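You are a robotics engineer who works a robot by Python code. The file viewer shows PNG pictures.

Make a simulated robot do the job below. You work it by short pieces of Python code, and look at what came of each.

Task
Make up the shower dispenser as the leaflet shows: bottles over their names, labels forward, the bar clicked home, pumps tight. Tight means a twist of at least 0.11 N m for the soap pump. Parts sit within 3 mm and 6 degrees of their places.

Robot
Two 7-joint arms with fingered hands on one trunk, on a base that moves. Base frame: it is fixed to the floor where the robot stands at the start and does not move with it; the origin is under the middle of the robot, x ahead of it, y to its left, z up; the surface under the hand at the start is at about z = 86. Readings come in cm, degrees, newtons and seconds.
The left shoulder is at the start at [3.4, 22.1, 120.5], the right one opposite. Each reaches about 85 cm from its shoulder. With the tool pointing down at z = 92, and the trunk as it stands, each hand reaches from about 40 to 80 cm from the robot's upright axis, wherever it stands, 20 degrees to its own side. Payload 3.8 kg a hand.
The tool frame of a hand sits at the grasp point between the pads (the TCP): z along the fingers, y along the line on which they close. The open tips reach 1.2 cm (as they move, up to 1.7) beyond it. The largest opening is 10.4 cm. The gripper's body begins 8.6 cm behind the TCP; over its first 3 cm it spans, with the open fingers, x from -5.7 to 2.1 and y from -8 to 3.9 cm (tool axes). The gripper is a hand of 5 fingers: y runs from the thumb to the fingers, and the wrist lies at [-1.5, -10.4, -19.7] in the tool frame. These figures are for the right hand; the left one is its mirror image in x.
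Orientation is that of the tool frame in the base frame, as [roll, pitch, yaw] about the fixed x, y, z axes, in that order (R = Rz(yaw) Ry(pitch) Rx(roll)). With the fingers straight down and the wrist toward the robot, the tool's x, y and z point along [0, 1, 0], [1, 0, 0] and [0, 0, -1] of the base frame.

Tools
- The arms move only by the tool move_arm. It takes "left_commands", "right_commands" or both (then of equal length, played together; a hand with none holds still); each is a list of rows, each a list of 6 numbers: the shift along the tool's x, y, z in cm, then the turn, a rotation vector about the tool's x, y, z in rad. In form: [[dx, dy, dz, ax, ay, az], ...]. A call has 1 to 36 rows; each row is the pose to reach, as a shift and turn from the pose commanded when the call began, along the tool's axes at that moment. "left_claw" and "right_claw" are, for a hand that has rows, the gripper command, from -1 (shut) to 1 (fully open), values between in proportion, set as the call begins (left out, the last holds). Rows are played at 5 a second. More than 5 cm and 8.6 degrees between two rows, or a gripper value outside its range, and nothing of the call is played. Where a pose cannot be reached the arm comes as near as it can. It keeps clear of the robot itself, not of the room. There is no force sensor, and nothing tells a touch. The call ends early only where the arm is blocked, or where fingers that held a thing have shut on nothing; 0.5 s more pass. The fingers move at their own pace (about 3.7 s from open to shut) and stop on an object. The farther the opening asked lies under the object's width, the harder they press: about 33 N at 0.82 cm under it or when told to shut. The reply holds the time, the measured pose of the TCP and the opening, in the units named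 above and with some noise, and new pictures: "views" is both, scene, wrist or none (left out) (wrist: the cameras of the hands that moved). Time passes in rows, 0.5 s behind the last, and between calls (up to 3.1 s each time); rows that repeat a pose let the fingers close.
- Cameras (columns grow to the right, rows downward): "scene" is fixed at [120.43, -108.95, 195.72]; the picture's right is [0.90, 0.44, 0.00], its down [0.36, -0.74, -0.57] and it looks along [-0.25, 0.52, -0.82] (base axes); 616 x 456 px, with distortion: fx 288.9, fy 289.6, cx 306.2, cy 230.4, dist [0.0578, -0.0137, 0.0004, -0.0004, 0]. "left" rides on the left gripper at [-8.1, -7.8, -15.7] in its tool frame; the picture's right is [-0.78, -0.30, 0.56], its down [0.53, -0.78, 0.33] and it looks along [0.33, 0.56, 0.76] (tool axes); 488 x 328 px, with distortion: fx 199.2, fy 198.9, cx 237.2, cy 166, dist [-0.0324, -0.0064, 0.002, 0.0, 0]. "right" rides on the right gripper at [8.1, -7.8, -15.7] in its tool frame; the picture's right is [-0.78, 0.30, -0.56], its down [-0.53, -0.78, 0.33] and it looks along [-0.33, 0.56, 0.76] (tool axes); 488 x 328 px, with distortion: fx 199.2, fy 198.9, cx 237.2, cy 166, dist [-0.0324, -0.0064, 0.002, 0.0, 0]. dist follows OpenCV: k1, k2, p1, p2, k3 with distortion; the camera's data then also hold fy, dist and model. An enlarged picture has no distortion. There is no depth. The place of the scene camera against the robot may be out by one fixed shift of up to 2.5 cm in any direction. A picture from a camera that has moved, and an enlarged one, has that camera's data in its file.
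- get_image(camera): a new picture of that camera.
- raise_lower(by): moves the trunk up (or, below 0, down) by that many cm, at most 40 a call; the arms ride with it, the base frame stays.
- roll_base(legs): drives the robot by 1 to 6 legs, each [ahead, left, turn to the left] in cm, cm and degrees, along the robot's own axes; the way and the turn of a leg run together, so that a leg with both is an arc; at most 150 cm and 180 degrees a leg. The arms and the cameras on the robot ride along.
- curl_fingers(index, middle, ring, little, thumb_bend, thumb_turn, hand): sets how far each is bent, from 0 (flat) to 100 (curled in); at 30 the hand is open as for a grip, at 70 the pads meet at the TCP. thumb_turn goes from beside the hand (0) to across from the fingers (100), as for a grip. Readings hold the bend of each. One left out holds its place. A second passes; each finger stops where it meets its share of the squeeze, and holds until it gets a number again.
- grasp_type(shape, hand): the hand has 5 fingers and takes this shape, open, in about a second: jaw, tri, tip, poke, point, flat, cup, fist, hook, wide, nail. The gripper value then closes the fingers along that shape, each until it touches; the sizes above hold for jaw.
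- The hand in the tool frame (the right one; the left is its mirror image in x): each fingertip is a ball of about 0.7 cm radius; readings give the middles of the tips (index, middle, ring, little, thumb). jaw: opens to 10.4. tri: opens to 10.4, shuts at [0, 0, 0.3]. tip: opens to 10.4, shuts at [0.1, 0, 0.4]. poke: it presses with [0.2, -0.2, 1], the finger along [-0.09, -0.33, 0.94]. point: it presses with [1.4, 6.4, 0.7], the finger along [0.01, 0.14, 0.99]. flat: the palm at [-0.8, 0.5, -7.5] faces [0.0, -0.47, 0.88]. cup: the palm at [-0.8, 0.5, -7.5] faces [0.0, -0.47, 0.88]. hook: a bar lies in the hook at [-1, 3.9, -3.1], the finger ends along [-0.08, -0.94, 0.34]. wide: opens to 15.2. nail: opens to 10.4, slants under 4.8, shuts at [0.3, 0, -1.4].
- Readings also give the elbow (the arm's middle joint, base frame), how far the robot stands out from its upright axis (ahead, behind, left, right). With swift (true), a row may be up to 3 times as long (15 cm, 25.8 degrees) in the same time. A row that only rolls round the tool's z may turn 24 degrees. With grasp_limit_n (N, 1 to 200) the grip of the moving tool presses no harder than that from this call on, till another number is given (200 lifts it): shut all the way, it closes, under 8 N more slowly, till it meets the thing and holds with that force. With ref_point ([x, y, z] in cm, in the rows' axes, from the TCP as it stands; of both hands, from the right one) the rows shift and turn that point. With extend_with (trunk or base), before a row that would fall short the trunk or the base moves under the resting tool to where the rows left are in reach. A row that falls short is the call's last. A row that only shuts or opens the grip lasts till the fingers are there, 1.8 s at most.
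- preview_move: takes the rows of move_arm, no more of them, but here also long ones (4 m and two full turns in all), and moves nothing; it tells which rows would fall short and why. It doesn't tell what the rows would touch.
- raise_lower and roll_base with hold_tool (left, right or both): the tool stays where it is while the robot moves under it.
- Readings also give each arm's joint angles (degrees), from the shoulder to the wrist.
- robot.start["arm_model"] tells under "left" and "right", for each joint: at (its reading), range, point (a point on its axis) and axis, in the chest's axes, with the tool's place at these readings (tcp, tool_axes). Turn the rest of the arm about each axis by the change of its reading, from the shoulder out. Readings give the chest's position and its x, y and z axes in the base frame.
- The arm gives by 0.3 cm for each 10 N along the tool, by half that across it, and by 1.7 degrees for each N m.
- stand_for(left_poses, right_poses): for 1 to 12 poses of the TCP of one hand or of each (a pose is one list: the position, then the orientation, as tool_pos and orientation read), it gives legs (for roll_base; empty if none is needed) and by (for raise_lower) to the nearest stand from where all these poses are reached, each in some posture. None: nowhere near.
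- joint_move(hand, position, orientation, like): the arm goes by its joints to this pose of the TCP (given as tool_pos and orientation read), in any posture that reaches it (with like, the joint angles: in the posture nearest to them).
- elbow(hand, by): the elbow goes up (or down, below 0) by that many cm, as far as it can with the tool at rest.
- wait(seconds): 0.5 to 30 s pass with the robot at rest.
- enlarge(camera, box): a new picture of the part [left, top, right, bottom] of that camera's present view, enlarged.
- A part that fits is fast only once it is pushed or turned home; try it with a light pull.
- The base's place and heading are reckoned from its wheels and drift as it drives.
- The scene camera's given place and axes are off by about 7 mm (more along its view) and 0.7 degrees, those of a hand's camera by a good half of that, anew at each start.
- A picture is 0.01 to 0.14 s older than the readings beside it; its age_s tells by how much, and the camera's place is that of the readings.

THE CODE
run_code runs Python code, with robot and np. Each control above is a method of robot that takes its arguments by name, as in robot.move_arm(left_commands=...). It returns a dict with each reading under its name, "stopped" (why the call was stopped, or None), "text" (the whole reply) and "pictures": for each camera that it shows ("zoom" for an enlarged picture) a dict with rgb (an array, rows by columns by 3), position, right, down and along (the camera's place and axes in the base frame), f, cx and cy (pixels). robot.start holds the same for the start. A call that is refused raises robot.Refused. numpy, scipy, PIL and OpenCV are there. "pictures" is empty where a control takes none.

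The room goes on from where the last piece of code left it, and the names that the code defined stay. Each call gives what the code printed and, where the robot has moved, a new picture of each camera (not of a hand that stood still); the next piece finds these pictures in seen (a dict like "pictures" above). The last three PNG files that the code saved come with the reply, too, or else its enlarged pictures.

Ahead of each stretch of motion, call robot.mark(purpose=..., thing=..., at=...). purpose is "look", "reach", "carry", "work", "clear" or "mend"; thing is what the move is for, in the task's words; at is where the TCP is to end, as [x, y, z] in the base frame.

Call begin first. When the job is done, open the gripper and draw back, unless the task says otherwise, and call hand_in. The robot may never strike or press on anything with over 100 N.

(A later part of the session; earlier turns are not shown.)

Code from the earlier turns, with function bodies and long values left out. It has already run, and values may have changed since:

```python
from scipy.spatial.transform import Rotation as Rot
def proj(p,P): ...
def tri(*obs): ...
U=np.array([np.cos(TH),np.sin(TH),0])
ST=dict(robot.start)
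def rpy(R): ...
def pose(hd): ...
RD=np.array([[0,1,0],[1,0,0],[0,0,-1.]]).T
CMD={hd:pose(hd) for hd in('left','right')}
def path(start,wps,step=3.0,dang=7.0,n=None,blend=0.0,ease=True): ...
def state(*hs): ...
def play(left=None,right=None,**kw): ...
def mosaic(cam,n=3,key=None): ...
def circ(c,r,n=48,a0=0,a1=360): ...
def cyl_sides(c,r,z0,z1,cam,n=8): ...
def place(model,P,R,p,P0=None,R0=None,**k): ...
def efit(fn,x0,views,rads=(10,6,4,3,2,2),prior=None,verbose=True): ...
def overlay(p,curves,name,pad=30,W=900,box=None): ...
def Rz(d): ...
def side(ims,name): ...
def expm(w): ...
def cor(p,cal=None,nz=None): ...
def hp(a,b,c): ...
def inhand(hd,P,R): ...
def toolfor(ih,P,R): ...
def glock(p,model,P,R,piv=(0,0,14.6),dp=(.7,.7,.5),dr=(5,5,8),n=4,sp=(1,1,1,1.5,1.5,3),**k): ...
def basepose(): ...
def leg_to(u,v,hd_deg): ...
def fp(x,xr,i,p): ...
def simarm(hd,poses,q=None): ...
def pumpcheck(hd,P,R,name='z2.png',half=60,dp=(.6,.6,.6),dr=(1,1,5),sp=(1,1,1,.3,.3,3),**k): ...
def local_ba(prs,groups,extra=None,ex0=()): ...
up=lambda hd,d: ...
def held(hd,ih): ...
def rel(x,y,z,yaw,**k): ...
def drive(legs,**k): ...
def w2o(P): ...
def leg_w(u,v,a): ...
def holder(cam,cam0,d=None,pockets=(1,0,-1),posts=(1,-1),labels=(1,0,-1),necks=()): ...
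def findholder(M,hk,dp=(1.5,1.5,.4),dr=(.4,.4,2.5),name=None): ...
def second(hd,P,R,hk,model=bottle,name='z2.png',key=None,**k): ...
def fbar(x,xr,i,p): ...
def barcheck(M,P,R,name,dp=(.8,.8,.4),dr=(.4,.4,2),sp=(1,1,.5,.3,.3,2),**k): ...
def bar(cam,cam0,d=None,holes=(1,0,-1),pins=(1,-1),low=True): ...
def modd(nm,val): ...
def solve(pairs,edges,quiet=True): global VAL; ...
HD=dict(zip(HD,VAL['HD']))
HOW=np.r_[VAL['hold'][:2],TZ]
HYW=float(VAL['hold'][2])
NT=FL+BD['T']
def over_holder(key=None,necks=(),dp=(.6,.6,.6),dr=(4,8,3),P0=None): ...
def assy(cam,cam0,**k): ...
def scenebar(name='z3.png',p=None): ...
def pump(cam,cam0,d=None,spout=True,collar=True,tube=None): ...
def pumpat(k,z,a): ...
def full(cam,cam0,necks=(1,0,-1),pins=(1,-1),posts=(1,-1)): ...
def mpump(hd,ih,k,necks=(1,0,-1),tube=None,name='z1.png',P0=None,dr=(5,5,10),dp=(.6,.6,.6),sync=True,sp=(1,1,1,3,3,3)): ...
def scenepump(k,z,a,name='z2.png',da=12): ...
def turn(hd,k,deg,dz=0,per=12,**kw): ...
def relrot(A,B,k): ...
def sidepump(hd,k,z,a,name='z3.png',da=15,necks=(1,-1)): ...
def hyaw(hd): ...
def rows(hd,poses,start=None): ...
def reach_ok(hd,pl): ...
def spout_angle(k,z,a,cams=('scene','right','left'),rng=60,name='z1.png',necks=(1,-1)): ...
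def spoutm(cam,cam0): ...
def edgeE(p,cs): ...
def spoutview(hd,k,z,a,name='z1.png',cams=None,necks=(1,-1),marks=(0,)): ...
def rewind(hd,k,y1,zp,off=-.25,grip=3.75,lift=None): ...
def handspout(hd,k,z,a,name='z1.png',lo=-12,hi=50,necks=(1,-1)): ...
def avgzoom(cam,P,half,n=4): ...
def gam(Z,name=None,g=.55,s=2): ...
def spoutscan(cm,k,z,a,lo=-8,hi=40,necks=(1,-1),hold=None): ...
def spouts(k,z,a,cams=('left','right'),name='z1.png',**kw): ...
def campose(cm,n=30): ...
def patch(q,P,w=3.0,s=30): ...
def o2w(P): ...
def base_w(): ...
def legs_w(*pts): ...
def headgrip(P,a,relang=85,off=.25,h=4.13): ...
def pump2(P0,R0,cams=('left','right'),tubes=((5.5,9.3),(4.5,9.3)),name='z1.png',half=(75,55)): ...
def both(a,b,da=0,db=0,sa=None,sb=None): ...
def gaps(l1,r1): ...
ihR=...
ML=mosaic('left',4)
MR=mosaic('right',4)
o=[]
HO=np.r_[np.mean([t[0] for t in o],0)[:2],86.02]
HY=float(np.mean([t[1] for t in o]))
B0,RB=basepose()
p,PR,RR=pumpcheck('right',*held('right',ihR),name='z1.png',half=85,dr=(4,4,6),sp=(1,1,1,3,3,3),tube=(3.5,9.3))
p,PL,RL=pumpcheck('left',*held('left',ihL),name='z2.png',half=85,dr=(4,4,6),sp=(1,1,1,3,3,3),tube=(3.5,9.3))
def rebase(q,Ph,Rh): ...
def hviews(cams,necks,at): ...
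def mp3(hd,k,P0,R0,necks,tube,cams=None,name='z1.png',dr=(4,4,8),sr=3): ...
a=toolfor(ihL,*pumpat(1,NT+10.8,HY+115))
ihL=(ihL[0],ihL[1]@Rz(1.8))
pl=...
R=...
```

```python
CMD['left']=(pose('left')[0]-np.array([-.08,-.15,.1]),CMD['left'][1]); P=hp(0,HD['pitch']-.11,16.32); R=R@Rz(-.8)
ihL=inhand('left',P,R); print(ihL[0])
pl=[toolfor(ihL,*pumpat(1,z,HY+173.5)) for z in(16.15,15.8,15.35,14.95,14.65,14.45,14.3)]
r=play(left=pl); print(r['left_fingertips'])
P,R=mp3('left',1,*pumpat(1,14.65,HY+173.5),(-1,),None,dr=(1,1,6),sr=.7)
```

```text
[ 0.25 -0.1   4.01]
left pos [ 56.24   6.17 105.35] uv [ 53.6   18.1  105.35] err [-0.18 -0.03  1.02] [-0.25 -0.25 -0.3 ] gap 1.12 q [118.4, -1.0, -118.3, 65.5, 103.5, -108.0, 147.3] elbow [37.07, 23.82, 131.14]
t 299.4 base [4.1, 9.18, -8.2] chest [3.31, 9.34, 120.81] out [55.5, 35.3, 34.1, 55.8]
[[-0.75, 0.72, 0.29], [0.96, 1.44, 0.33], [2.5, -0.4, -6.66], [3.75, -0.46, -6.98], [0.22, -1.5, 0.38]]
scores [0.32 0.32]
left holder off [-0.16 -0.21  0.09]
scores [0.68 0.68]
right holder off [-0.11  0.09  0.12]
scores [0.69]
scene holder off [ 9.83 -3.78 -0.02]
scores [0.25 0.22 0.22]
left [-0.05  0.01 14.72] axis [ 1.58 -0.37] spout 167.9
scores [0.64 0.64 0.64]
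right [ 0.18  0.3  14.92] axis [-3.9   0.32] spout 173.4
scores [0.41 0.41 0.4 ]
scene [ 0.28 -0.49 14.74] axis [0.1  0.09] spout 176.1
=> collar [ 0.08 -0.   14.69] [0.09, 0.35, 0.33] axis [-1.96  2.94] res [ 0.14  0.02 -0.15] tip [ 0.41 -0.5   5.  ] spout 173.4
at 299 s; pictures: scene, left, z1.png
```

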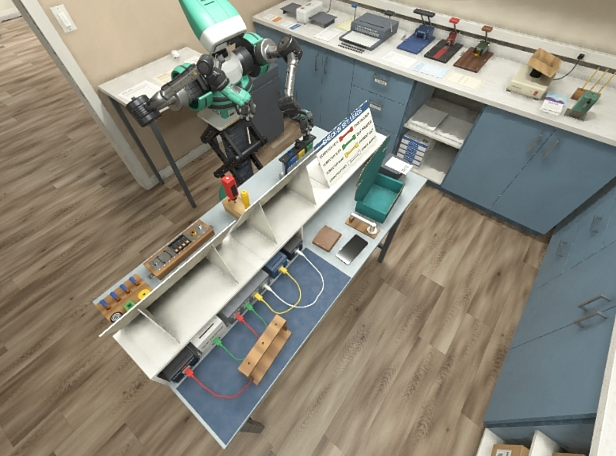

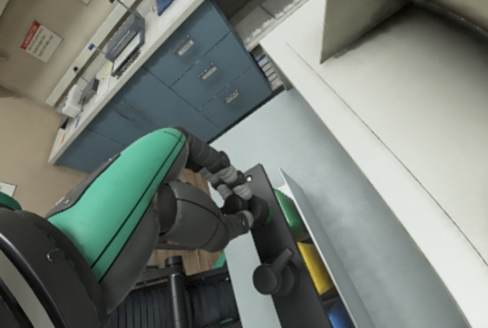

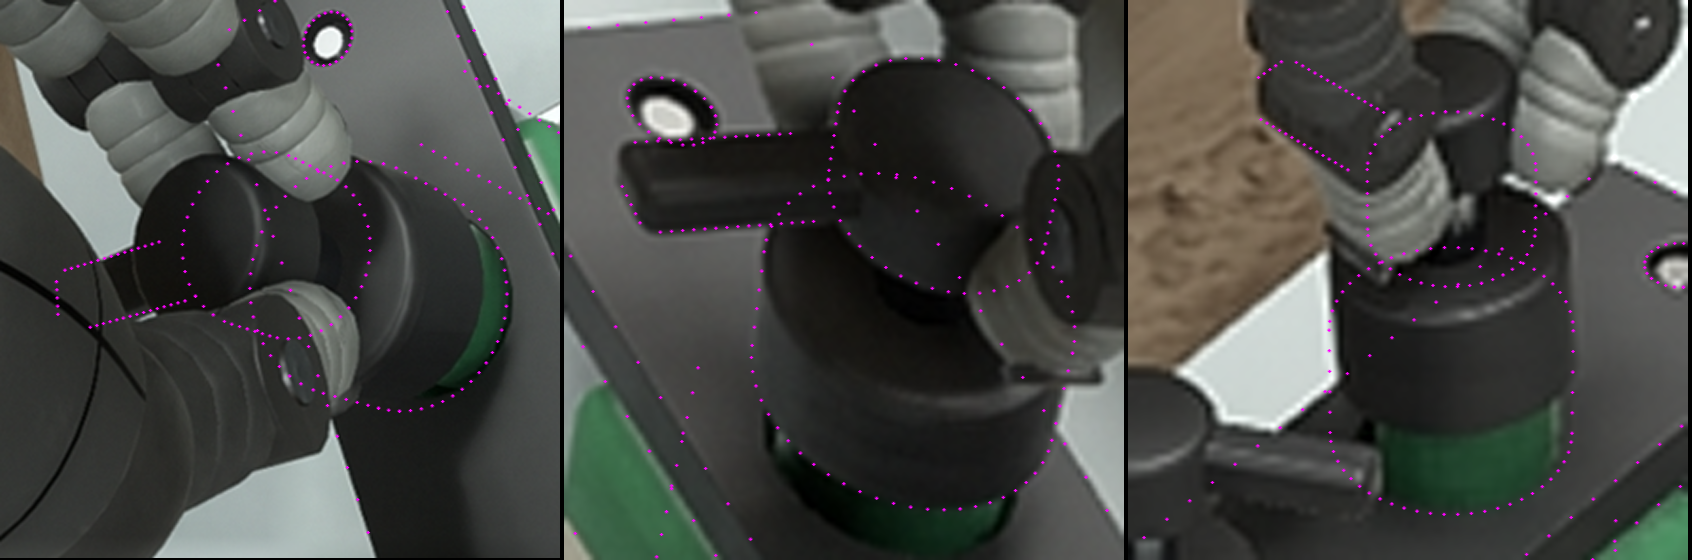

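```python
V=hviews(('left','right','scene'),(-1,),(0,6.4,16))
def lockm(V,model,P,R,piv=(0,0,1),rads=(5,3,2,1.5,1.5),sp=(1,1,1,5,5,5),so=.07,**k):
    C=P+R@np.array(piv,float); n=len(V)
    def ps(x,i=None):
        d=0 if i is None else x[6+2*i]*V[i]['right']+x[7+2*i]*V[i]['down']
        return C+x[:3]+expm(x[3:6])@(P-C)+d,expm(x[3:6])@R
    x=efit(lambda x,xr,i,p:place(model,*ps(x,i),p,*ps(xr,i),**k),np.zeros(6+2*n),V,rads,np.r_[sp,[so]*(2*n)].astype(float),False)
    return ps(x),[ps(x,i) for i in range(n)]
o=hp(0,HD['pitch'],0); H=Rz(HY); ims=[]; obs0=[];obs1=[]
for q in V:
    P,R=glock(q,pump,*pumpat(1,15.7,HY+173),piv=(0,0,0),dp=(.4,.4,.2),dr=(7,7,6),sp=(.3,.3,.1,5,5,3),n=4); print(q['cam'],H.T@(P-o),np.degrees(H.T@R[:,2])[:2],rpy(H.T@R)[2])
    obs0.append((q,proj(q,P+R@[0,0,.5])[0])); obs1.append((q,proj(q,P+R@[0,0,4])[0]))
    q2=dict(q,rgb=(255*(q['rgb']/255.)**.55).astype(np.uint8)); cs=place(pump,P,R,q); a=proj(q,np.vstack(cs+[o+[[0,0,14.]]])); c=(a.min(0)+a.max(0))/2; w=(a.max(0)-a.min(0)).max()*.7
    nk=place(lambda cam,cam0:cyl_sides([0,0],1.2,14.2,15.3,cam,8)+[circ([0,0,14.24],1.35,40)],o,H,q)
    ims.append(overlay(q2,cs+nk,None,W=600,box=[int(v) for v in np.r_[np.maximum(c-w,0),np.minimum(c+w,q['rgb'].shape[1::-1])]]))
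side(ims,'z1.png'); X0,e0=tri(*obs0); X1,e1=tri(*obs1); print(H.T@(X0-o),e0,H.T@(X1-o),e1)
```

```text
scores [0.32 0.32]
left holder off [-0.16 -0.21  0.1 ]
scores [0.68 0.68]
right holder off [-0.11  0.08  0.11]
scores [0.66]
scene holder off [ 9.89 -3.9   0.09]
scores [0.4  0.4  0.39 0.37]
left [ 0.    0.03 15.44] [-4.1 -1.4] 170.7702511221497
scores [0.62 0.61 0.61 0.61]
right [-0.1  -0.   15.45] [-4.44 -1.32] 172.37328112016067
scores [0.56 0.56 0.56 0.55]
scene [ 0.1  -0.13 15.53] [-6.39 -0.59] 177.22946597381159
[-0.08  0.05 15.85] [0.01, 0.0, 0.02] [-0.37 -0.05 19.39] [0.06, 0.0, 0.06]
at 299 s; pictures: z1.png
```

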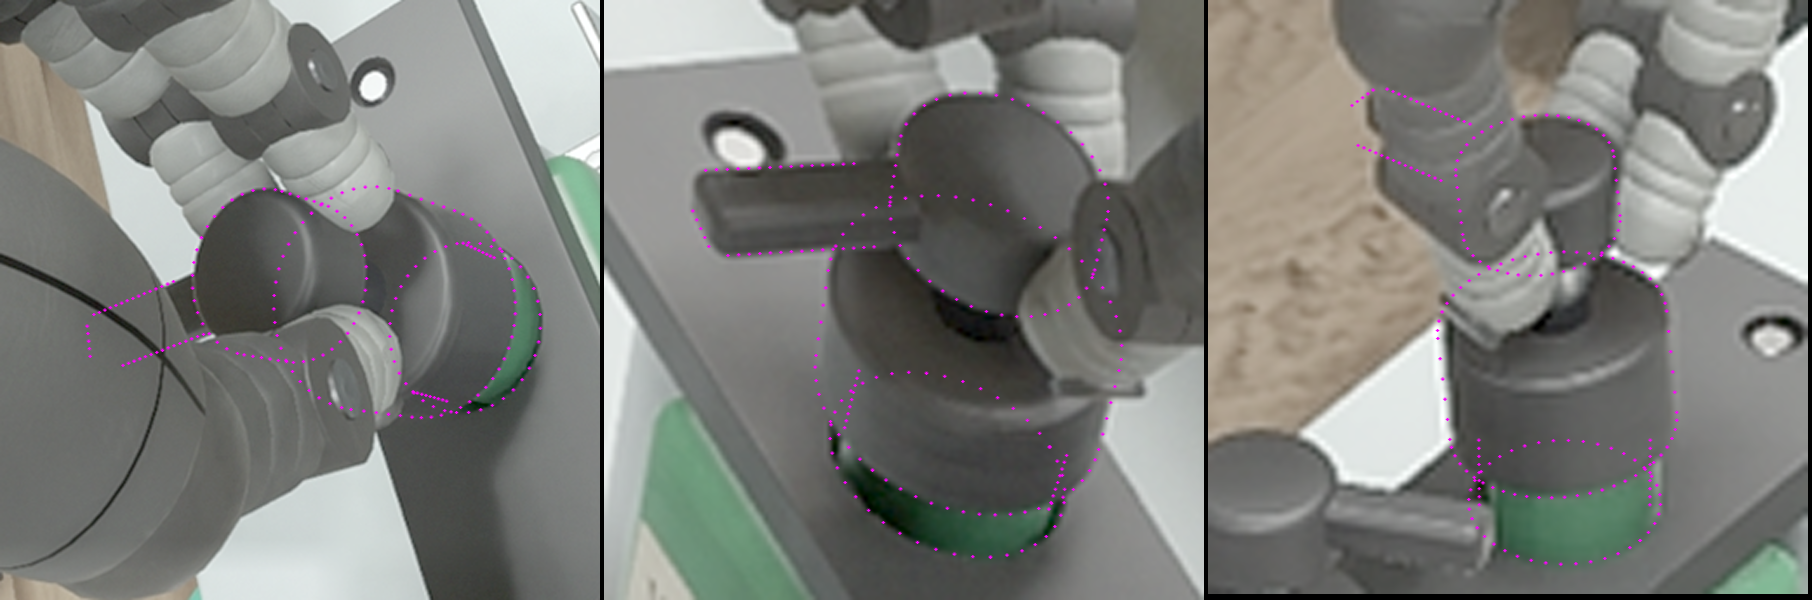

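```python
T,RT=CMD['left']
robot.mark(purpose='mend',thing='soap pump for the green shampoo bottle',at=[float(v) for v in hp(.3,6.4,18.6)])
r=play(left=[(T+H@np.array(d),RT) for d in([.05,0,.45],[.25,.04,.7],[.45,.08,.7])]); print(r['left_fingertips'])
def mp4(k,z,a,necks,name='z1.png',dz=.4,tilt=6,cams=('left','right','scene')):
    o=hp(0,k*HD['pitch'],0); H=Rz(HY); ims=[]; obs0=[];obs1=[];ys=[]
    for q in hviews(cams,necks,(0,k*6.4,16)):
        P,R=glock(q,pump,*pumpat(k,z,HY+a),piv=(0,0,0),dp=(.4,.4,dz),dr=(tilt,tilt,6),sp=(.3,.3,.2,4,4,3),n=4); print(q['cam'],H.T@(P-o),np.degrees(H.T@R[:,2])[:2],round(rpy(H.T@R)[2],1)); ys.append(rpy(H.T@R)[2])
        obs0.append((q,proj(q,P+R@[0,0,.5])[0])); obs1.append((q,proj(q,P+R@[0,0,4])[0]))
        q2=dict(q,rgb=(255*(q['rgb']/255.)**.55).astype(np.uint8)); cs=place(pump,P,R,q); b=proj(q,np.vstack(cs+[o+[[0,0,14.]]])); c=(b.min(0)+b.max(0))/2; w=(b.max(0)-b.min(0)).max()*.7
        ims.append(overlay(q2,cs,None,W=560,box=[int(v) for v in np.r_[np.maximum(c-w,0),np.minimum(c+w,q['rgb'].shape[1::-1])]]))
    side(ims,name); X0,e0=tri(*obs0); X1,e1=tri(*obs1); ax=(X1-X0)/np.linalg.norm(X1-X0); P=(X0+X1)/2-2.25*ax
    print('=> collar',H.T@(P-o),'axis',np.degrees(H.T@ax)[:2],'head',H.T@(X1-o),e0,e1); return P,Rot.from_rotvec(np.cross([0,0,1],ax)).as_matrix()@Rz(HY+ys[0])
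P,R=mp4(1,15.35,172,(-1,))
```

```text
Traceback (most recent call last):
  File "code145", line 3, in <module>
    r=play(left=[(T+H@np.array(d),RT) for d in([.05,0,.45],[.25,.04,.7],[.45,.08,.7])]); print(r['left_fingertips'])
  File "code13", line 77, in play
    state(*d); return r
    ~~~~~^^^^
  File "code13", line 65, in state
    print(hd,'pos',P,'uv',uv(P),'err',P-CMD[hd][0],np.degrees(e),'gap',ST[hd+'_finger_gap'],'q',ST[hd+'_joint angles'],'elbow',ST[hd+'_elbow'])
                          ~~^^^
  File "code12", line 7, in uv
    def uv(P): P=np.array(P); return np.array([P@U,P@V,P[2]])
                                                   ~^~
TypeError: unsupported operand type(s) for *: 'float' and 'dict'
at 301 s; pictures: scene, left
```

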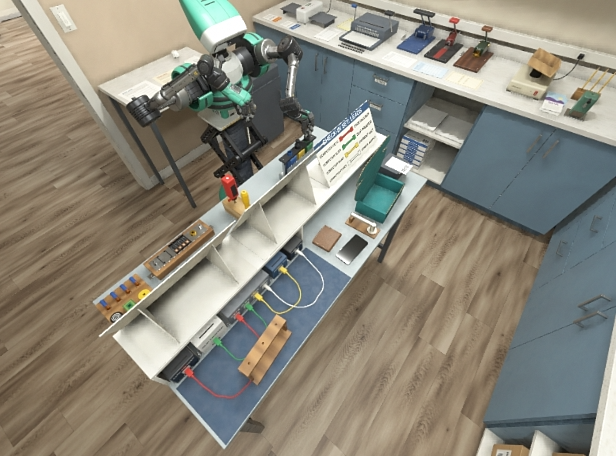

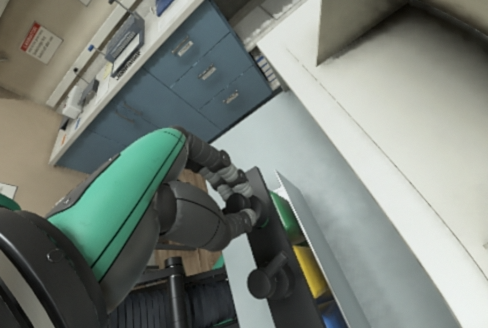

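```python
V=Rz(90)@U; state('left'); print(ST['left_fingertips'])
def mp4(k,z,a,necks,name='z1.png',dz=.4,tilt=6,cams=('left','right','scene')):
    o=hp(0,k*HD['pitch'],0); H=Rz(HY); ims=[]; obs0=[];obs1=[];ys=[]
    for q in hviews(cams,necks,(0,k*6.4,16)):
        P,R=glock(q,pump,*pumpat(k,z,HY+a),piv=(0,0,0),dp=(.4,.4,dz),dr=(tilt,tilt,6),sp=(.3,.3,.2,4,4,3),n=4); print(q['cam'],H.T@(P-o),np.degrees(H.T@R[:,2])[:2],round(rpy(H.T@R)[2],1)); ys.append(rpy(H.T@R)[2])
        obs0.append((q,proj(q,P+R@[0,0,.5])[0])); obs1.append((q,proj(q,P+R@[0,0,4])[0]))
        q2=dict(q,rgb=(255*(q['rgb']/255.)**.55).astype(np.uint8)); cs=place(pump,P,R,q); b=proj(q,np.vstack(cs+[o+[[0,0,14.]]])); c=(b.min(0)+b.max(0))/2; w=(b.max(0)-b.min(0)).max()*.7
        ims.append(overlay(q2,cs,None,W=560,box=[int(v) for v in np.r_[np.maximum(c-w,0),np.minimum(c+w,q['rgb'].shape[1::-1])]]))
    side(ims,name); X0,e0=tri(*obs0); X1,e1=tri(*obs1); ax=(X1-X0)/np.linalg.norm(X1-X0); P=(X0+X1)/2-2.25*ax
    print('=> collar',H.T@(P-o),'axis',np.degrees(H.T@ax)[:2],'head',H.T@(X1-o),e0,e1); return P,Rot.from_rotvec(np.cross([0,0,1],ax)).as_matrix()@Rz(HY+ys[0])
P,R=mp4(1,15.35,172,(-1,))
```

```text
left pos [ 56.84   6.1  105.31] uv [ 54.2   18.16 105.31] err [-0.03 -0.12  0.28] [-0.11  0.14 -0.4 ] gap 1.11 q [118.0, -1.3, -118.4, 64.0, 103.2, -108.1, 146.1] elbow [37.46, 23.64, 130.89]
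t 300.6 base [4.1, 9.18, -8.2] chest [3.55, 9.21, 120.85] out [56.3, 35.3, 34.1, 55.8]
[[-0.88, 0.91, 0.38], [0.96, 1.44, 0.33], [2.5, -0.4, -6.66], [3.75, -0.46, -6.98], [-0.17, -1.47, 0.25]]
scores [0.3  0.29]
left holder off [-0.11 -0.23  0.15]
scores [0.66 0.65]
right holder off [-0.14  0.09  0.18]
scores [0.65]
scene holder off [ 9.87 -3.83  0.  ]
scores [0.41 0.4  0.4  0.39]
left [ 0.19  0.18 14.71] [0.35 3.45] 176.6
scores [0.59 0.59 0.58 0.58]
right [ 0.23  0.06 15.27] [ 2.43 -0.27] -175.8
scores [0.69 0.68 0.68 0.68]
scene [ 0.13  0.38 14.94] [1.64 1.03] -176.0
=> collar [ 0.32  0.1  15.18] axis [2.04 0.8 ] head [ 0.47  0.16 19.19] [0.08, 0.04, 0.05] [0.02, 0.05, 0.03]
at 301 s; pictures: z1.png
```

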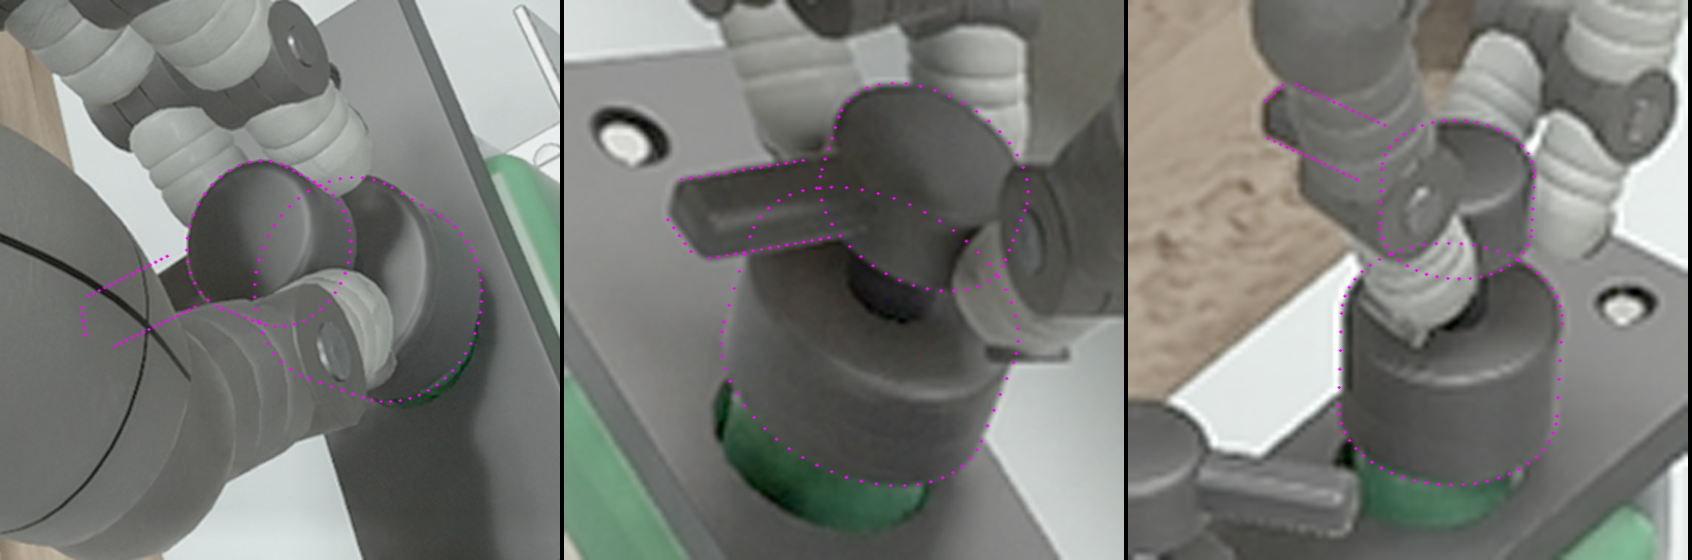

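```python
T,RT=CMD['left']; C=P+R@[0,0,3.8]
robot.mark(purpose='carry',thing='soap pump for the green shampoo bottle',at=[float(v) for v in hp(.2,6.4,18.5)])
r=play(left=[(C+Rz(t)@(T-C)+H@np.array(d),Rz(t)@RT) for t,d in((-3,[-.17,-.05,0]),(-7,[-.33,-.1,-.05]),(-7,[-.35,-.1,-.3]),(-7,[-.35,-.1,-.55]),(-7,[-.35,-.1,-.68]))]); print(r['left_fingertips'])
P,R=mp4(1,14.75,174,(-1,),tilt=3)
```

```text
left pos [ 56.6    6.01 104.82] uv [ 53.99  18.02 104.82] err [ 0.09 -0.13  0.47] [-0.12  0.05 -0.1 ] gap 1.01 q [118.8, 0.6, -118.0, 69.4, 100.4, -105.3, 143.4] elbow [37.16, 24.59, 131.2]
t 302.0 base [4.11, 9.18, -8.2] chest [3.59, 9.41, 120.79] out [55.1, 35.3, 34.1, 55.8]
[[-0.75, 0.82, 0.4], [0.82, 1.39, 0.37], [2.5, -0.4, -6.66], [3.75, -0.46, -6.98], [0.12, -1.47, 0.4]]
scores [0.29 0.29]
left holder off [-0.01  0.02  0.16]
scores [0.62 0.61]
right holder off [-0.18  0.07  0.24]
scores [0.64]
scene holder off [ 9.92 -3.92  0.08]
scores [0.45 0.45 0.45 0.44]
left [-0.05 -0.13 14.53] [0.63 0.47] 165.4
scores [0.65 0.65 0.65 0.65]
right [ 0.14  0.2  14.32] [0.78 0.68] 165.2
scores [0.41 0.4  0.39 0.35]
scene [ 0.36 -0.16 14.63] [-3.29 -1.24] -177.8
=> collar [ 0.05  0.03 14.49] axis [-0.53 -1.14] head [ 0.01 -0.05 18.54] [0.16, 0.09, 0.12] [0.05, 0.12, 0.07]
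at 302 s; pictures: scene, left, z1.png
```

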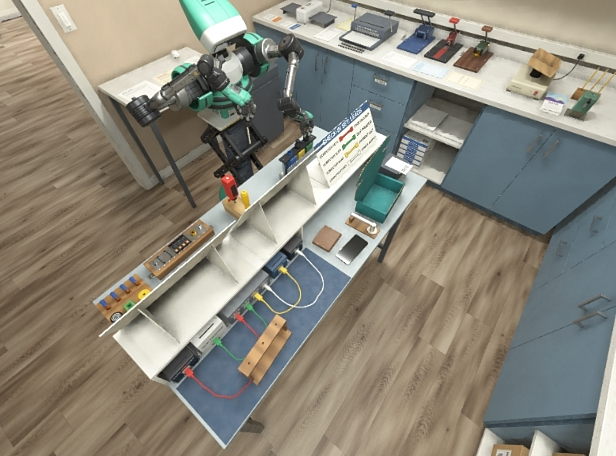

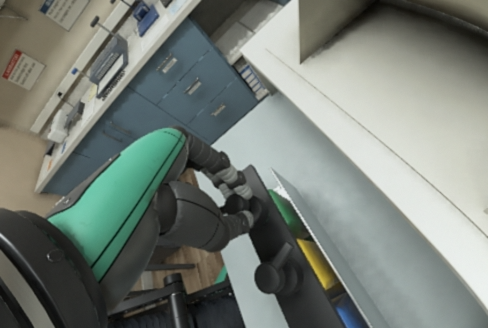

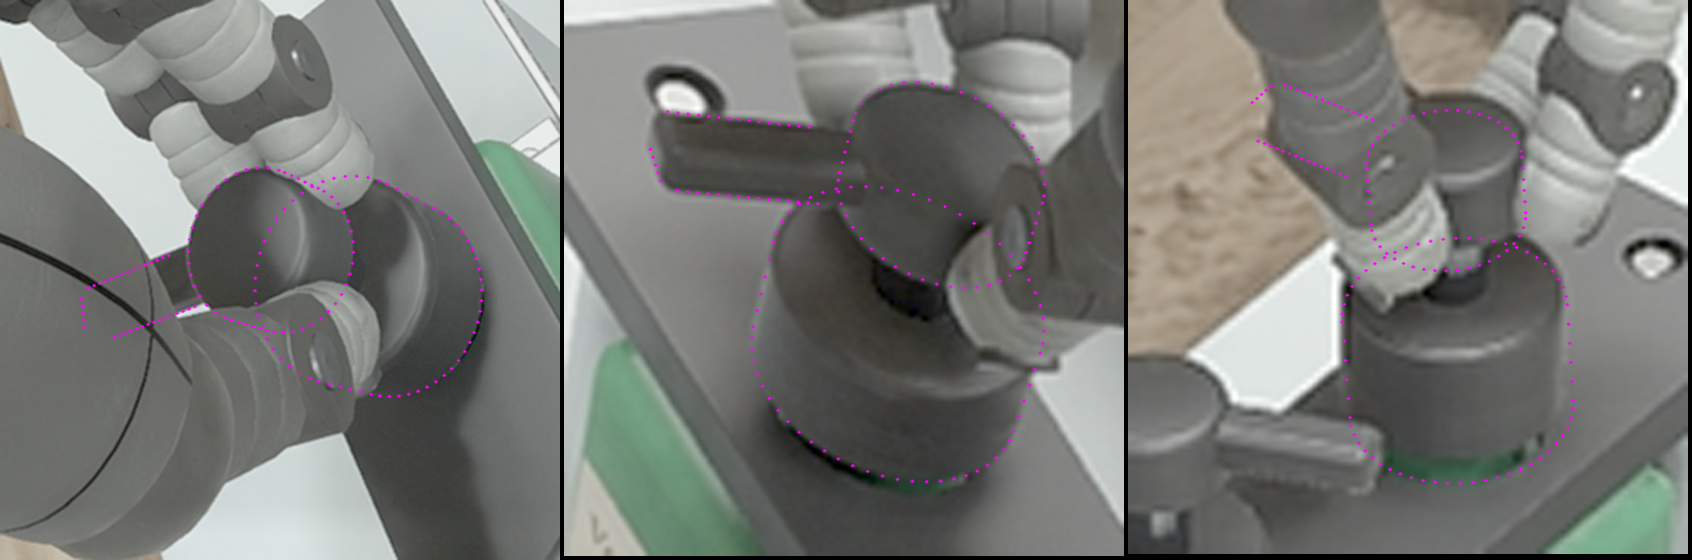

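```python
robot.mark(purpose='work',thing='soap pump on the green shampoo bottle',at=[float(v) for v in hp(0,6.4,18.4)])
print(hyaw('left')); turn('left',1,-183,.0,per=14)
r=play(left=[up('left',.12)],left_claw=-0.15); print(r['left_fingertips'])
P,R=mp4(1,14.5,-18,(-1,),tilt=2)
```

```text
84.4718484453553
left pos [ 55.99   6.06 104.52] uv [ 53.38  17.94 104.52] err [ 0.04 -0.14  0.17] [-0.4  -0.01 -0.29] gap 1.01 q [100.4, 32.5, -92.6, 76.8, 127.0, -70.7, -59.1] elbow [38.42, 39.99, 123.08]
t 305.7 base [4.1, 9.18, -8.2] chest [3.49, 9.39, 121.01] out [60.5, 35.3, 42.1, 55.8]
[[-0.86, 0.87, 0.43], [0.9, 1.36, 0.46]] [-0.05, -1.39, 0.36]
left pos [ 56.07   6.05 104.84] uv [ 53.46  17.95 104.84] err [ 0.12 -0.15  0.37] [-0.08 -0.   -0.19] gap 1.29 q [100.5, 32.4, -92.5, 76.6, 126.9, -70.9, -59.0] elbow [38.42, 39.99, 123.08]
t 306.3 base [4.11, 9.18, -8.2] chest [3.53, 9.29, 120.97] out [60.5, 35.3, 42.1, 55.8]
[[-0.96, 1.06, 0.38], [0.86, 1.64, 0.38], [2.5, -0.4, -6.66], [3.75, -0.46, -6.98], [-0.01, -1.62, 0.36]]
scores [0.48 0.48]
left holder off [ 0.13 -0.16  0.22]
scores [0.59 0.59]
right holder off [-0.16  0.1   0.19]
scores [0.64]
scene holder off [ 9.91 -3.91  0.08]
scores [0.64 0.64 0.64 0.63]
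left [-0.05 -0.04 14.34] [-1.    0.22] -10.0
scores [0.49 0.49 0.49 0.48]
right [-0.29 -0.5  14.72] [1.26 4.17] -13.4
scores [0.68 0.68 0.57 0.57]
scene [-0.25  0.18 14.28] [-0.89  2.36] -10.4
=> collar [-0.07 -0.09 14.44] axis [-0.56  1.67] head [-0.11  0.02 18.48] [0.06, 0.15, 0.12] [0.07, 0.08, 0.07]
at 307 s; pictures: scene, left, z1.png
```

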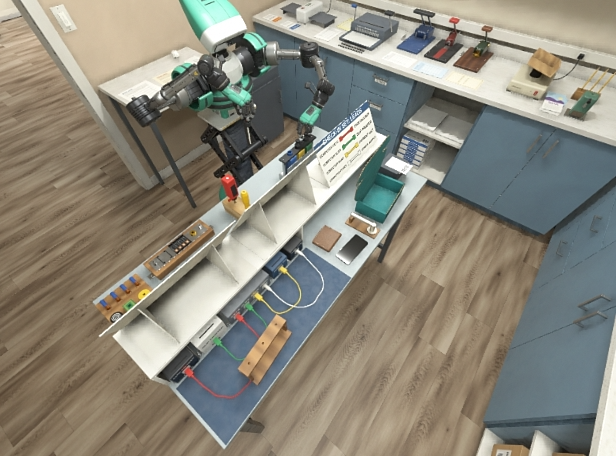

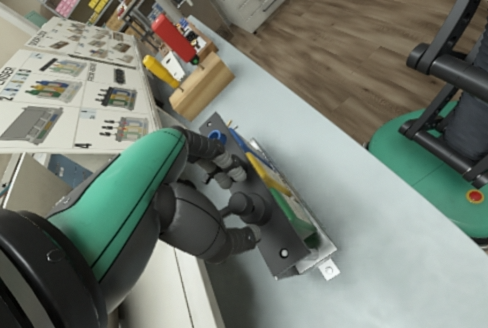

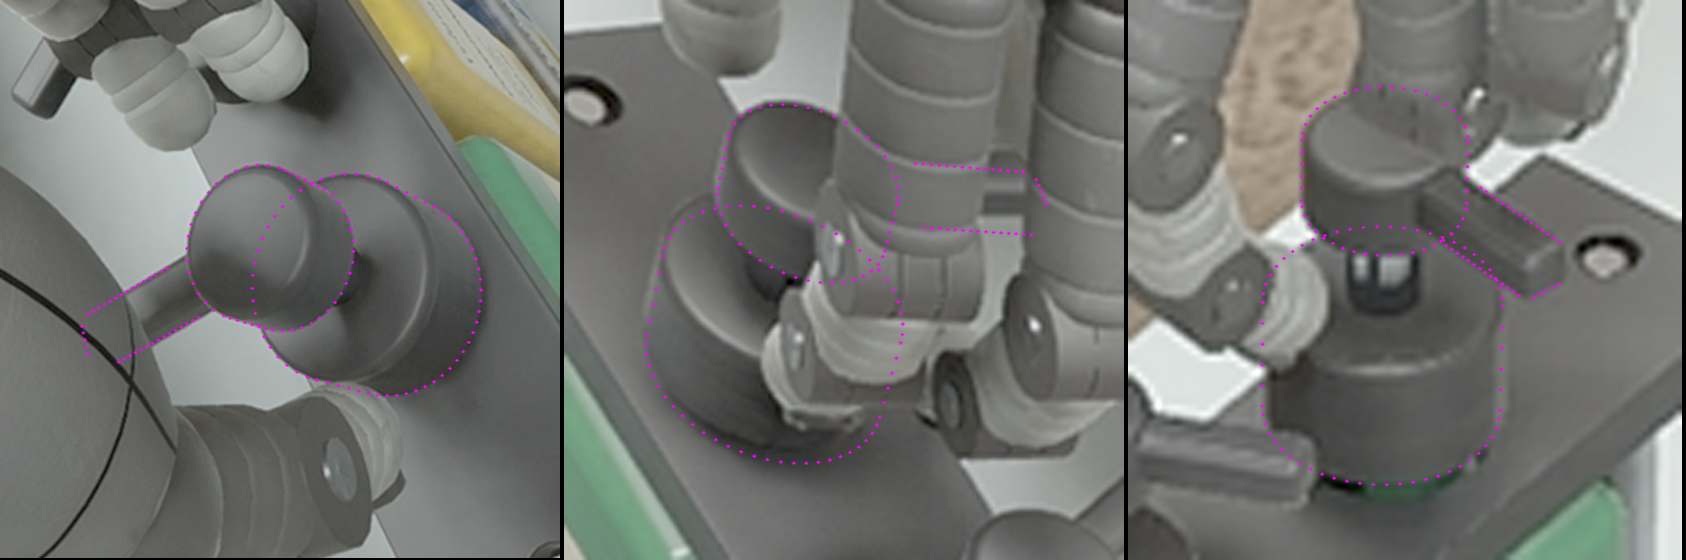

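```python
def rewind2(hd,k,y1,zp,off=.15,c=(0,0)):
    y0=hyaw(hd); C=hp(c[0],k*HD['pitch']+c[1],0); T,RT=CMD[hd]; z0=T[2]-HO[2]; z1=zp+4.1; zt=zp+6.35
    e=[2.5,6,8.2]; mid=y1-y0-2*sum(e); m=int(np.ceil((mid-28)/20)); st=np.r_[e,14,[(mid-28)/m]*m,14,e[::-1]]; ys=y0+np.cumsum(st); n=len(st)
    f=np.array([.25,.7,1]); zs=np.r_[z0+(zt-z0)*f,[zt]*(n-6),zt+(z1-zt)*np.array([.3,.75,1])]
    o0=T-C; o0[2]=0; o1=Rz(HY+y1)@[off,0,0]; w=Rot.from_matrix(Rz(-(HY+y0))@RT@RD.T).as_rotvec(); b0=np.r_[1-f,[0]*(n-3)]; b1=np.r_[[0]*(n-3),f]
    return [(C+o0*u+o1*v+[0,0,z],Rz(HY+y)@Rot.from_rotvec(w*u).as_matrix()@RD) for y,z,u,v in zip(ys,zs,b0,b1)]
CMD['left']=(pose('left')[0]-np.array([.05,-.16,.18]),CMD['left'][1])
pl=rewind2('left',1,85,14.46); print(len(pl))
if reach_ok('left',pl):
    r=play(left=pl); print(r['left_fingertips'])
    p,P,R=pumpcheck('left',*pumpat(1,14.6,HY-10),name='z2.png')
    P,R=mp4(1,14.45,-10,(-1,),tilt=1.5)
```

```text
15
every row is in reach
left pos [ 56.3    6.17 104.56] uv [ 53.66  18.12 104.56] err [ 0.04 -0.14 -0.02] [-0.    0.   -0.12] gap 4.3 q [119.4, 0.9, -118.6, 70.1, 102.0, -104.8, 143.6] elbow [37.05, 24.74, 131.24]
t 310.2 base [4.11, 9.18, -8.2] chest [3.5, 9.17, 120.77] out [55.0, 35.3, 34.1, 55.8]
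[[-0.79, 2.85, 0.42], [0.86, 2.97, 0.35], [2.49, -0.68, -5.52], [3.73, -0.8, -6.27], [-0.04, -3.08, 0.25]]
scores [0.64 0.64 0.63 0.63]
pump [ 53.49  17.95 100.55] [ -0.16  -0.5  -17.46] collar mid in tool [ 0.11 -0.29  3.08]
scores [0.29 0.28]
left holder off [-0.03 -0.07  0.19]
scores [0.6 0.6]
right holder off [-0.19  0.06  0.25]
scores [0.66]
scene holder off [ 9.87 -3.83 -0.  ]
scores [0.65 0.65 0.65 0.64]
left [-0.09 -0.06 14.4 ] [ 0.39 -0.14] -9.6
scores [0.71 0.7  0.7  0.7 ]
right [ 0.06  0.14 14.24] [ 0.12 -0.09] -5.4
scores [0.63 0.63 0.63 0.62]
scene [-0.2   0.23 14.28] [-1.28  1.18] -9.3
=> collar [-0.05 -0.03 14.49] axis [-0.02 -0.2 ] head [-0.05 -0.04 18.5 ] [0.06, 0.02, 0.06] [0.08, 0.03, 0.08]
at 310 s; pictures: scene, left, z2.png, z1.png
```

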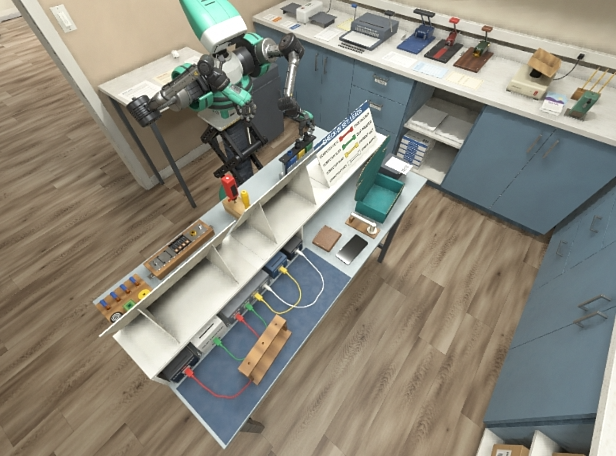

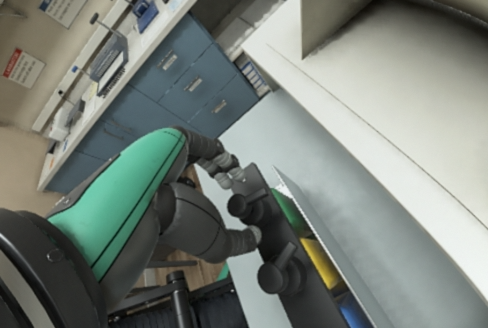

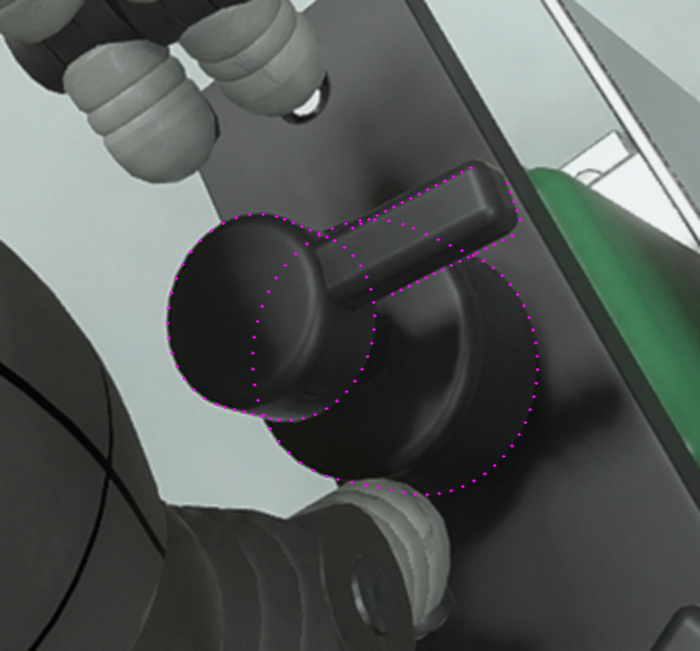

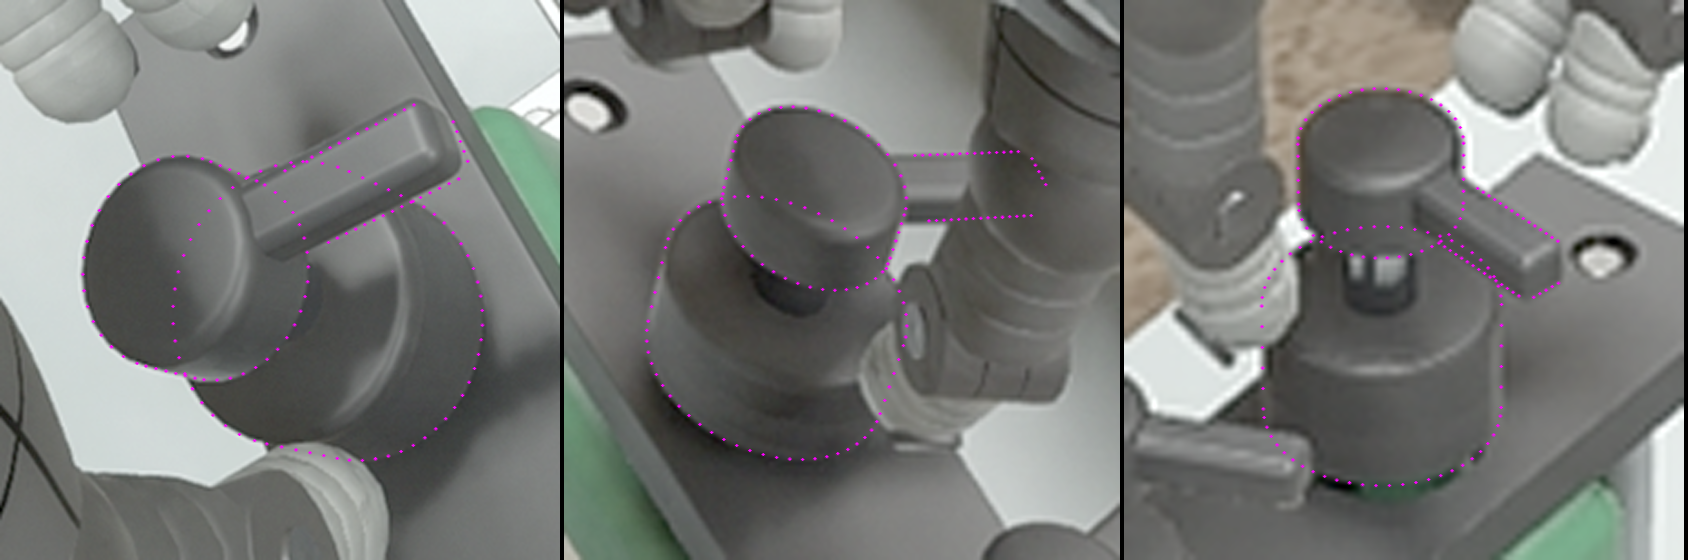

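```python
def stroke(hd,k,sa,z,deg,necks,y1=None,N=14):
    play(**{hd:[CMD[hd]],hd+'_claw':-1},grasp_limit_n=N); turn(hd,k,-deg,-.14*deg/180,per=15)
    play(**{hd:[CMD[hd]],hd+'_claw':-.15}); z-=.125*deg/180
    b,im=spoutscan(hd,k,z,sa-deg,lo=-10,hi=25,necks=necks); return b,z,im
ims=[]; sa=-9.5; z=14.49
for i in range(2):
    b,z,im=stroke('left',1,sa,z,182,(-1,)); ims.append(im); lag=b-(sa-182); sa=(b+180)%360-180
    if abs(lag)>14: print('unexpected lag'); break
    pl=rewind2('left',1,85,z,c=(-.05,-.03)); r=play(left=pl)
    if r['stopped']: break
side(ims,'z2.png'); print(sa,z)
P,R=mp4(1,z,sa,(-1,),tilt=1.5)
```

```text
left pos [ 56.3    6.18 104.56] uv [ 53.66  18.13 104.56] err [ 0.04 -0.13 -0.02] [-0.02 -0.1  -0.32] gap 1.45 q [119.4, 0.9, -118.6, 70.2, 101.9, -104.8, 143.5] elbow [37.05, 24.74, 131.24]
t 312.1 base [4.11, 9.18, -8.2] chest [3.48, 9.17, 120.77] out [55.0, 35.3, 34.1, 55.8]
left pos [ 55.97   6.05 104.43] uv [ 53.37  17.93 104.43] err [-0.22  0.03 -0.01] [-0.47 -0.6  -0.02] gap 1.37 q [102.8, 33.1, -95.7, 78.9, 127.1, -67.3, -57.6] elbow [37.94, 40.45, 123.98]
t 315.5 base [4.11, 9.18, -8.2] chest [3.45, 9.2, 120.81] out [59.7, 35.3, 42.6, 55.8]
[[-0.79, 1.07, 0.35], [0.96, 1.39, 0.44]] [0.01, -1.47, 0.31]
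left pos [ 56.12   5.93 104.53] uv [ 53.54  17.84 104.53] err [-0.07 -0.09  0.09] [-0.17  0.15 -0.12] gap 4.39 q [102.6, 32.5, -95.6, 77.9, 127.5, -68.0, -57.7] elbow [38.29, 39.66, 123.66]
t 317.4 base [4.11, 9.18, -8.2] chest [3.47, 9.18, 120.81] out [60.0, 35.3, 42.4, 55.8]
scores [0.49 0.49]
scores [0.63 0.63]
left holder [-0.3  -0.2   0.31] 0.06 pump [-0.05  0.04 14.19] spout -186.5 lag 5.0 score 0.8 next 0.19
left pos [ 56.3    6.07 104.57] uv [ 53.68  18.02 104.57] err [ 0.09 -0.22  0.09] [ 0.08 -0.12  0.18] gap 4.39 q [119.5, 0.4, -119.3, 69.8, 102.8, -104.5, 143.7] elbow [37.05, 24.47, 131.64]
t 320.8 base [4.11, 9.18, -8.2] chest [3.51, 9.32, 120.91] out [55.0, 35.3, 34.1, 55.8]
left pos [ 56.29   6.06 104.54] uv [ 53.68  18.01 104.54] err [ 0.08 -0.23  0.06] [-0.02 -0.1  -0.12] gap 1.27 q [119.5, 0.4, -119.3, 69.8, 102.7, -104.4, 143.6] elbow [37.05, 24.47, 131.64]
t 322.9 base [4.11, 9.18, -8.2] chest [3.49, 9.34, 120.92] out [55.0, 35.3, 34.1, 55.8]
left pos [ 56.11   6.09 104.35] uv [ 53.49  18.   104.35] err [-0.13  0.05  0.01] [-0.15 -0.17 -0.22] gap 1.22 q [101.8, 32.7, -94.3, 78.0, 126.1, -68.5, -57.4] elbow [38.19, 40.36, 123.46]
t 326.4 base [4.11, 9.18, -8.2] chest [3.6, 9.32, 120.84] out [59.9, 35.3, 42.4, 55.8]
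[[-0.86, 1.13, 0.4], [0.9, 1.45, 0.39]] [0.03, -1.51, 0.35]
left pos [ 56.09   5.88 104.36] uv [ 53.52  17.79 104.36] err [-0.15 -0.16  0.02] [ 0.19 -0.05 -0.12] gap 4.31 q [101.8, 32.6, -94.3, 78.0, 126.1, -68.6, -57.2] elbow [38.19, 40.36, 123.46]
t 328.0 base [4.11, 9.18, -8.2] chest [3.67, 9.37, 120.78] out [60.0, 35.3, 42.3, 55.8]
scores [0.49 0.49]
scores [0.75 0.75]
left holder [-0.25 -0.1   0.18] 0.05 pump [-0.05 -0.01 14.07] spout -7.0 lag 1.5 score 0.65 next 0.22
left pos [ 56.1    6.18 104.44] uv [ 53.46  18.08 104.44] err [-0.11 -0.11  0.08] [-0.1   0.02 -0.12] gap 4.38 q [119.1, 0.9, -118.9, 70.3, 102.1, -104.4, 143.9] elbow [37.11, 24.87, 131.42]
t 331.5 base [4.11, 9.18, -8.2] chest [3.53, 9.36, 120.88] out [54.9, 35.3, 34.1, 55.8]
-7.0 14.237222222222224
scores [0.29 0.29]
left holder off [-0.04 -0.21  0.06]
scores [0.59 0.59]
right holder off [-0.18  0.06  0.23]
scores [0.66]
scene holder off [ 9.91 -3.9   0.07]
scores [0.62 0.62 0.62 0.62]
left [-0.1   0.1  14.08] [ 0.41 -0.04] -6.8
scores [0.6  0.59 0.59 0.59]
right [ 0.02  0.06 14.  ] [-0.04  0.85] -3.2
scores [0.64 0.64 0.64 0.64]
scene [-0.17  0.11 14.04] [-1.29  2.31] -6.7
=> collar [-0.06  0.01 14.18] axis [-0.   0.4] head [-0.06  0.03 18.2 ] [0.04, 0.04, 0.01] [0.04, 0.04, 0.05]
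at 331 s; pictures: scene, z2.png, z1.png
```

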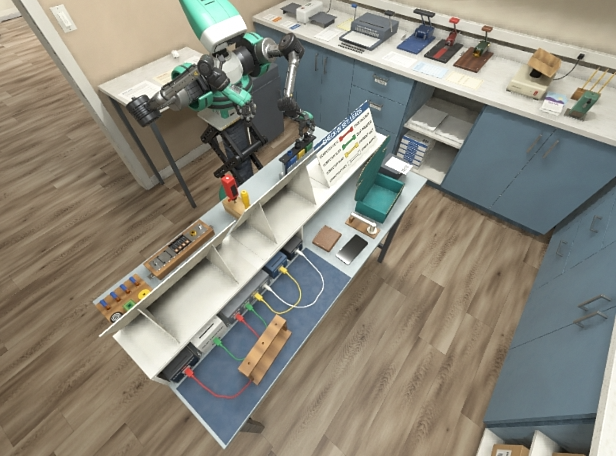

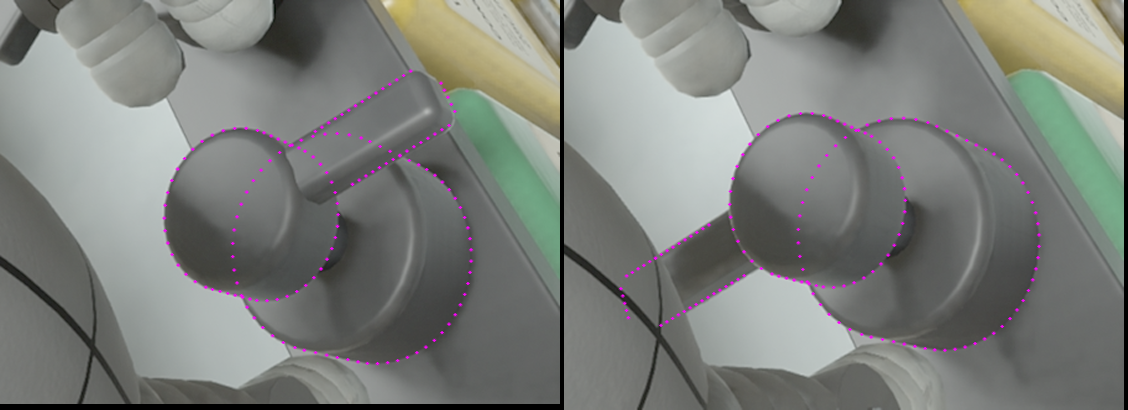

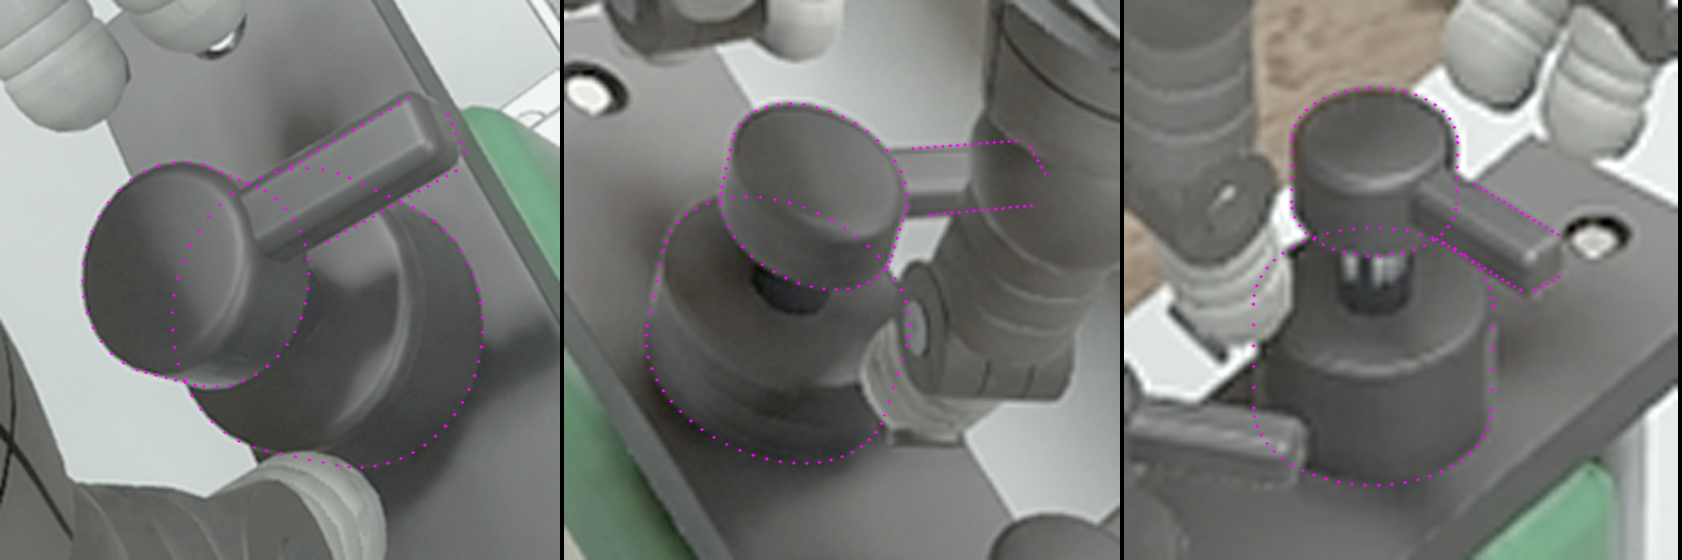

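```python
def snap(k): return dict(s=avgzoom('scene',HOW+Rz(HYW)@[0,k*6.4,14],30,6),r=avgzoom('right' if k>=0 else 'left',hp(-1,k*6.4,12),41,6))
G0=snap(1)
r=play(left=[CMD['left']],left_claw=-1,grasp_limit_n=30); print(r['left_fingertips'])
turn('left',1,-192,-.1,per=14)
G1=snap(1); print(spouts(1,14.1,-7-192,lo=-6,hi=35,necks=(-1,)))
side([np.array(gam(G[c_],s=1,g=.7)) for c_ in 's' for G in(G0,G1)],'z2.png'); side([np.array(gam(G['r'],s=1,g=.7)) for G in(G0,G1)],'z3.png')
```

```text
left pos [ 56.09   6.19 104.44] uv [ 53.45  18.09 104.44] err [-0.12 -0.1   0.08] [-0.1   0.02 -0.22] gap 1.07 q [119.1, 1.0, -118.9, 70.4, 102.0, -104.4, 143.8] elbow [37.11, 24.87, 131.42]
t 333.6 base [4.11, 9.18, -8.2] chest [3.53, 9.37, 120.88] out [54.9, 35.3, 34.1, 55.8]
[[-0.88, 1.1, 0.47], [0.76, 1.28, 0.42], [2.47, -0.65, -6.02], [3.57, -0.7, -6.61], [-0.05, -1.5, 0.29]]
left pos [ 56.22   5.85 104.3 ] uv [ 53.65  17.79 104.3 ] err [-0.   -0.19  0.04] [-0.27  0.12  0.08] gap 0.95 q [99.8, 29.0, -92.2, 71.8, 128.2, -75.8, -67.7] elbow [38.75, 38.23, 122.96]
t 337.5 base [4.11, 9.18, -8.2] chest [3.56, 9.2, 120.98] out [62.0, 35.3, 40.5, 55.8]
[[-0.99, 1.14, 0.44], [0.88, 1.09, 0.34]] [-0.51, -1.56, 0.31]
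scores [0.43 0.43]
scores [0.48 0.48]
left holder [-0.25 -0.21  0.19] 0.19 pump [ 0.   -0.19 13.94] spout -178.0 lag 21.0 score 0.74 next 0.39
scores [0.66 0.66]
scores [0.45 0.44]
right holder [-0.21  0.08  0.11] 0.05 pump [ 0.03 -0.05 13.98] spout -179.0 lag 20.0 score 0.5 next 0.19
[np.float64(-178.0), np.float64(-179.0)]
at 337 s; pictures: scene, left, z1.png, z2.png, z3.png
```

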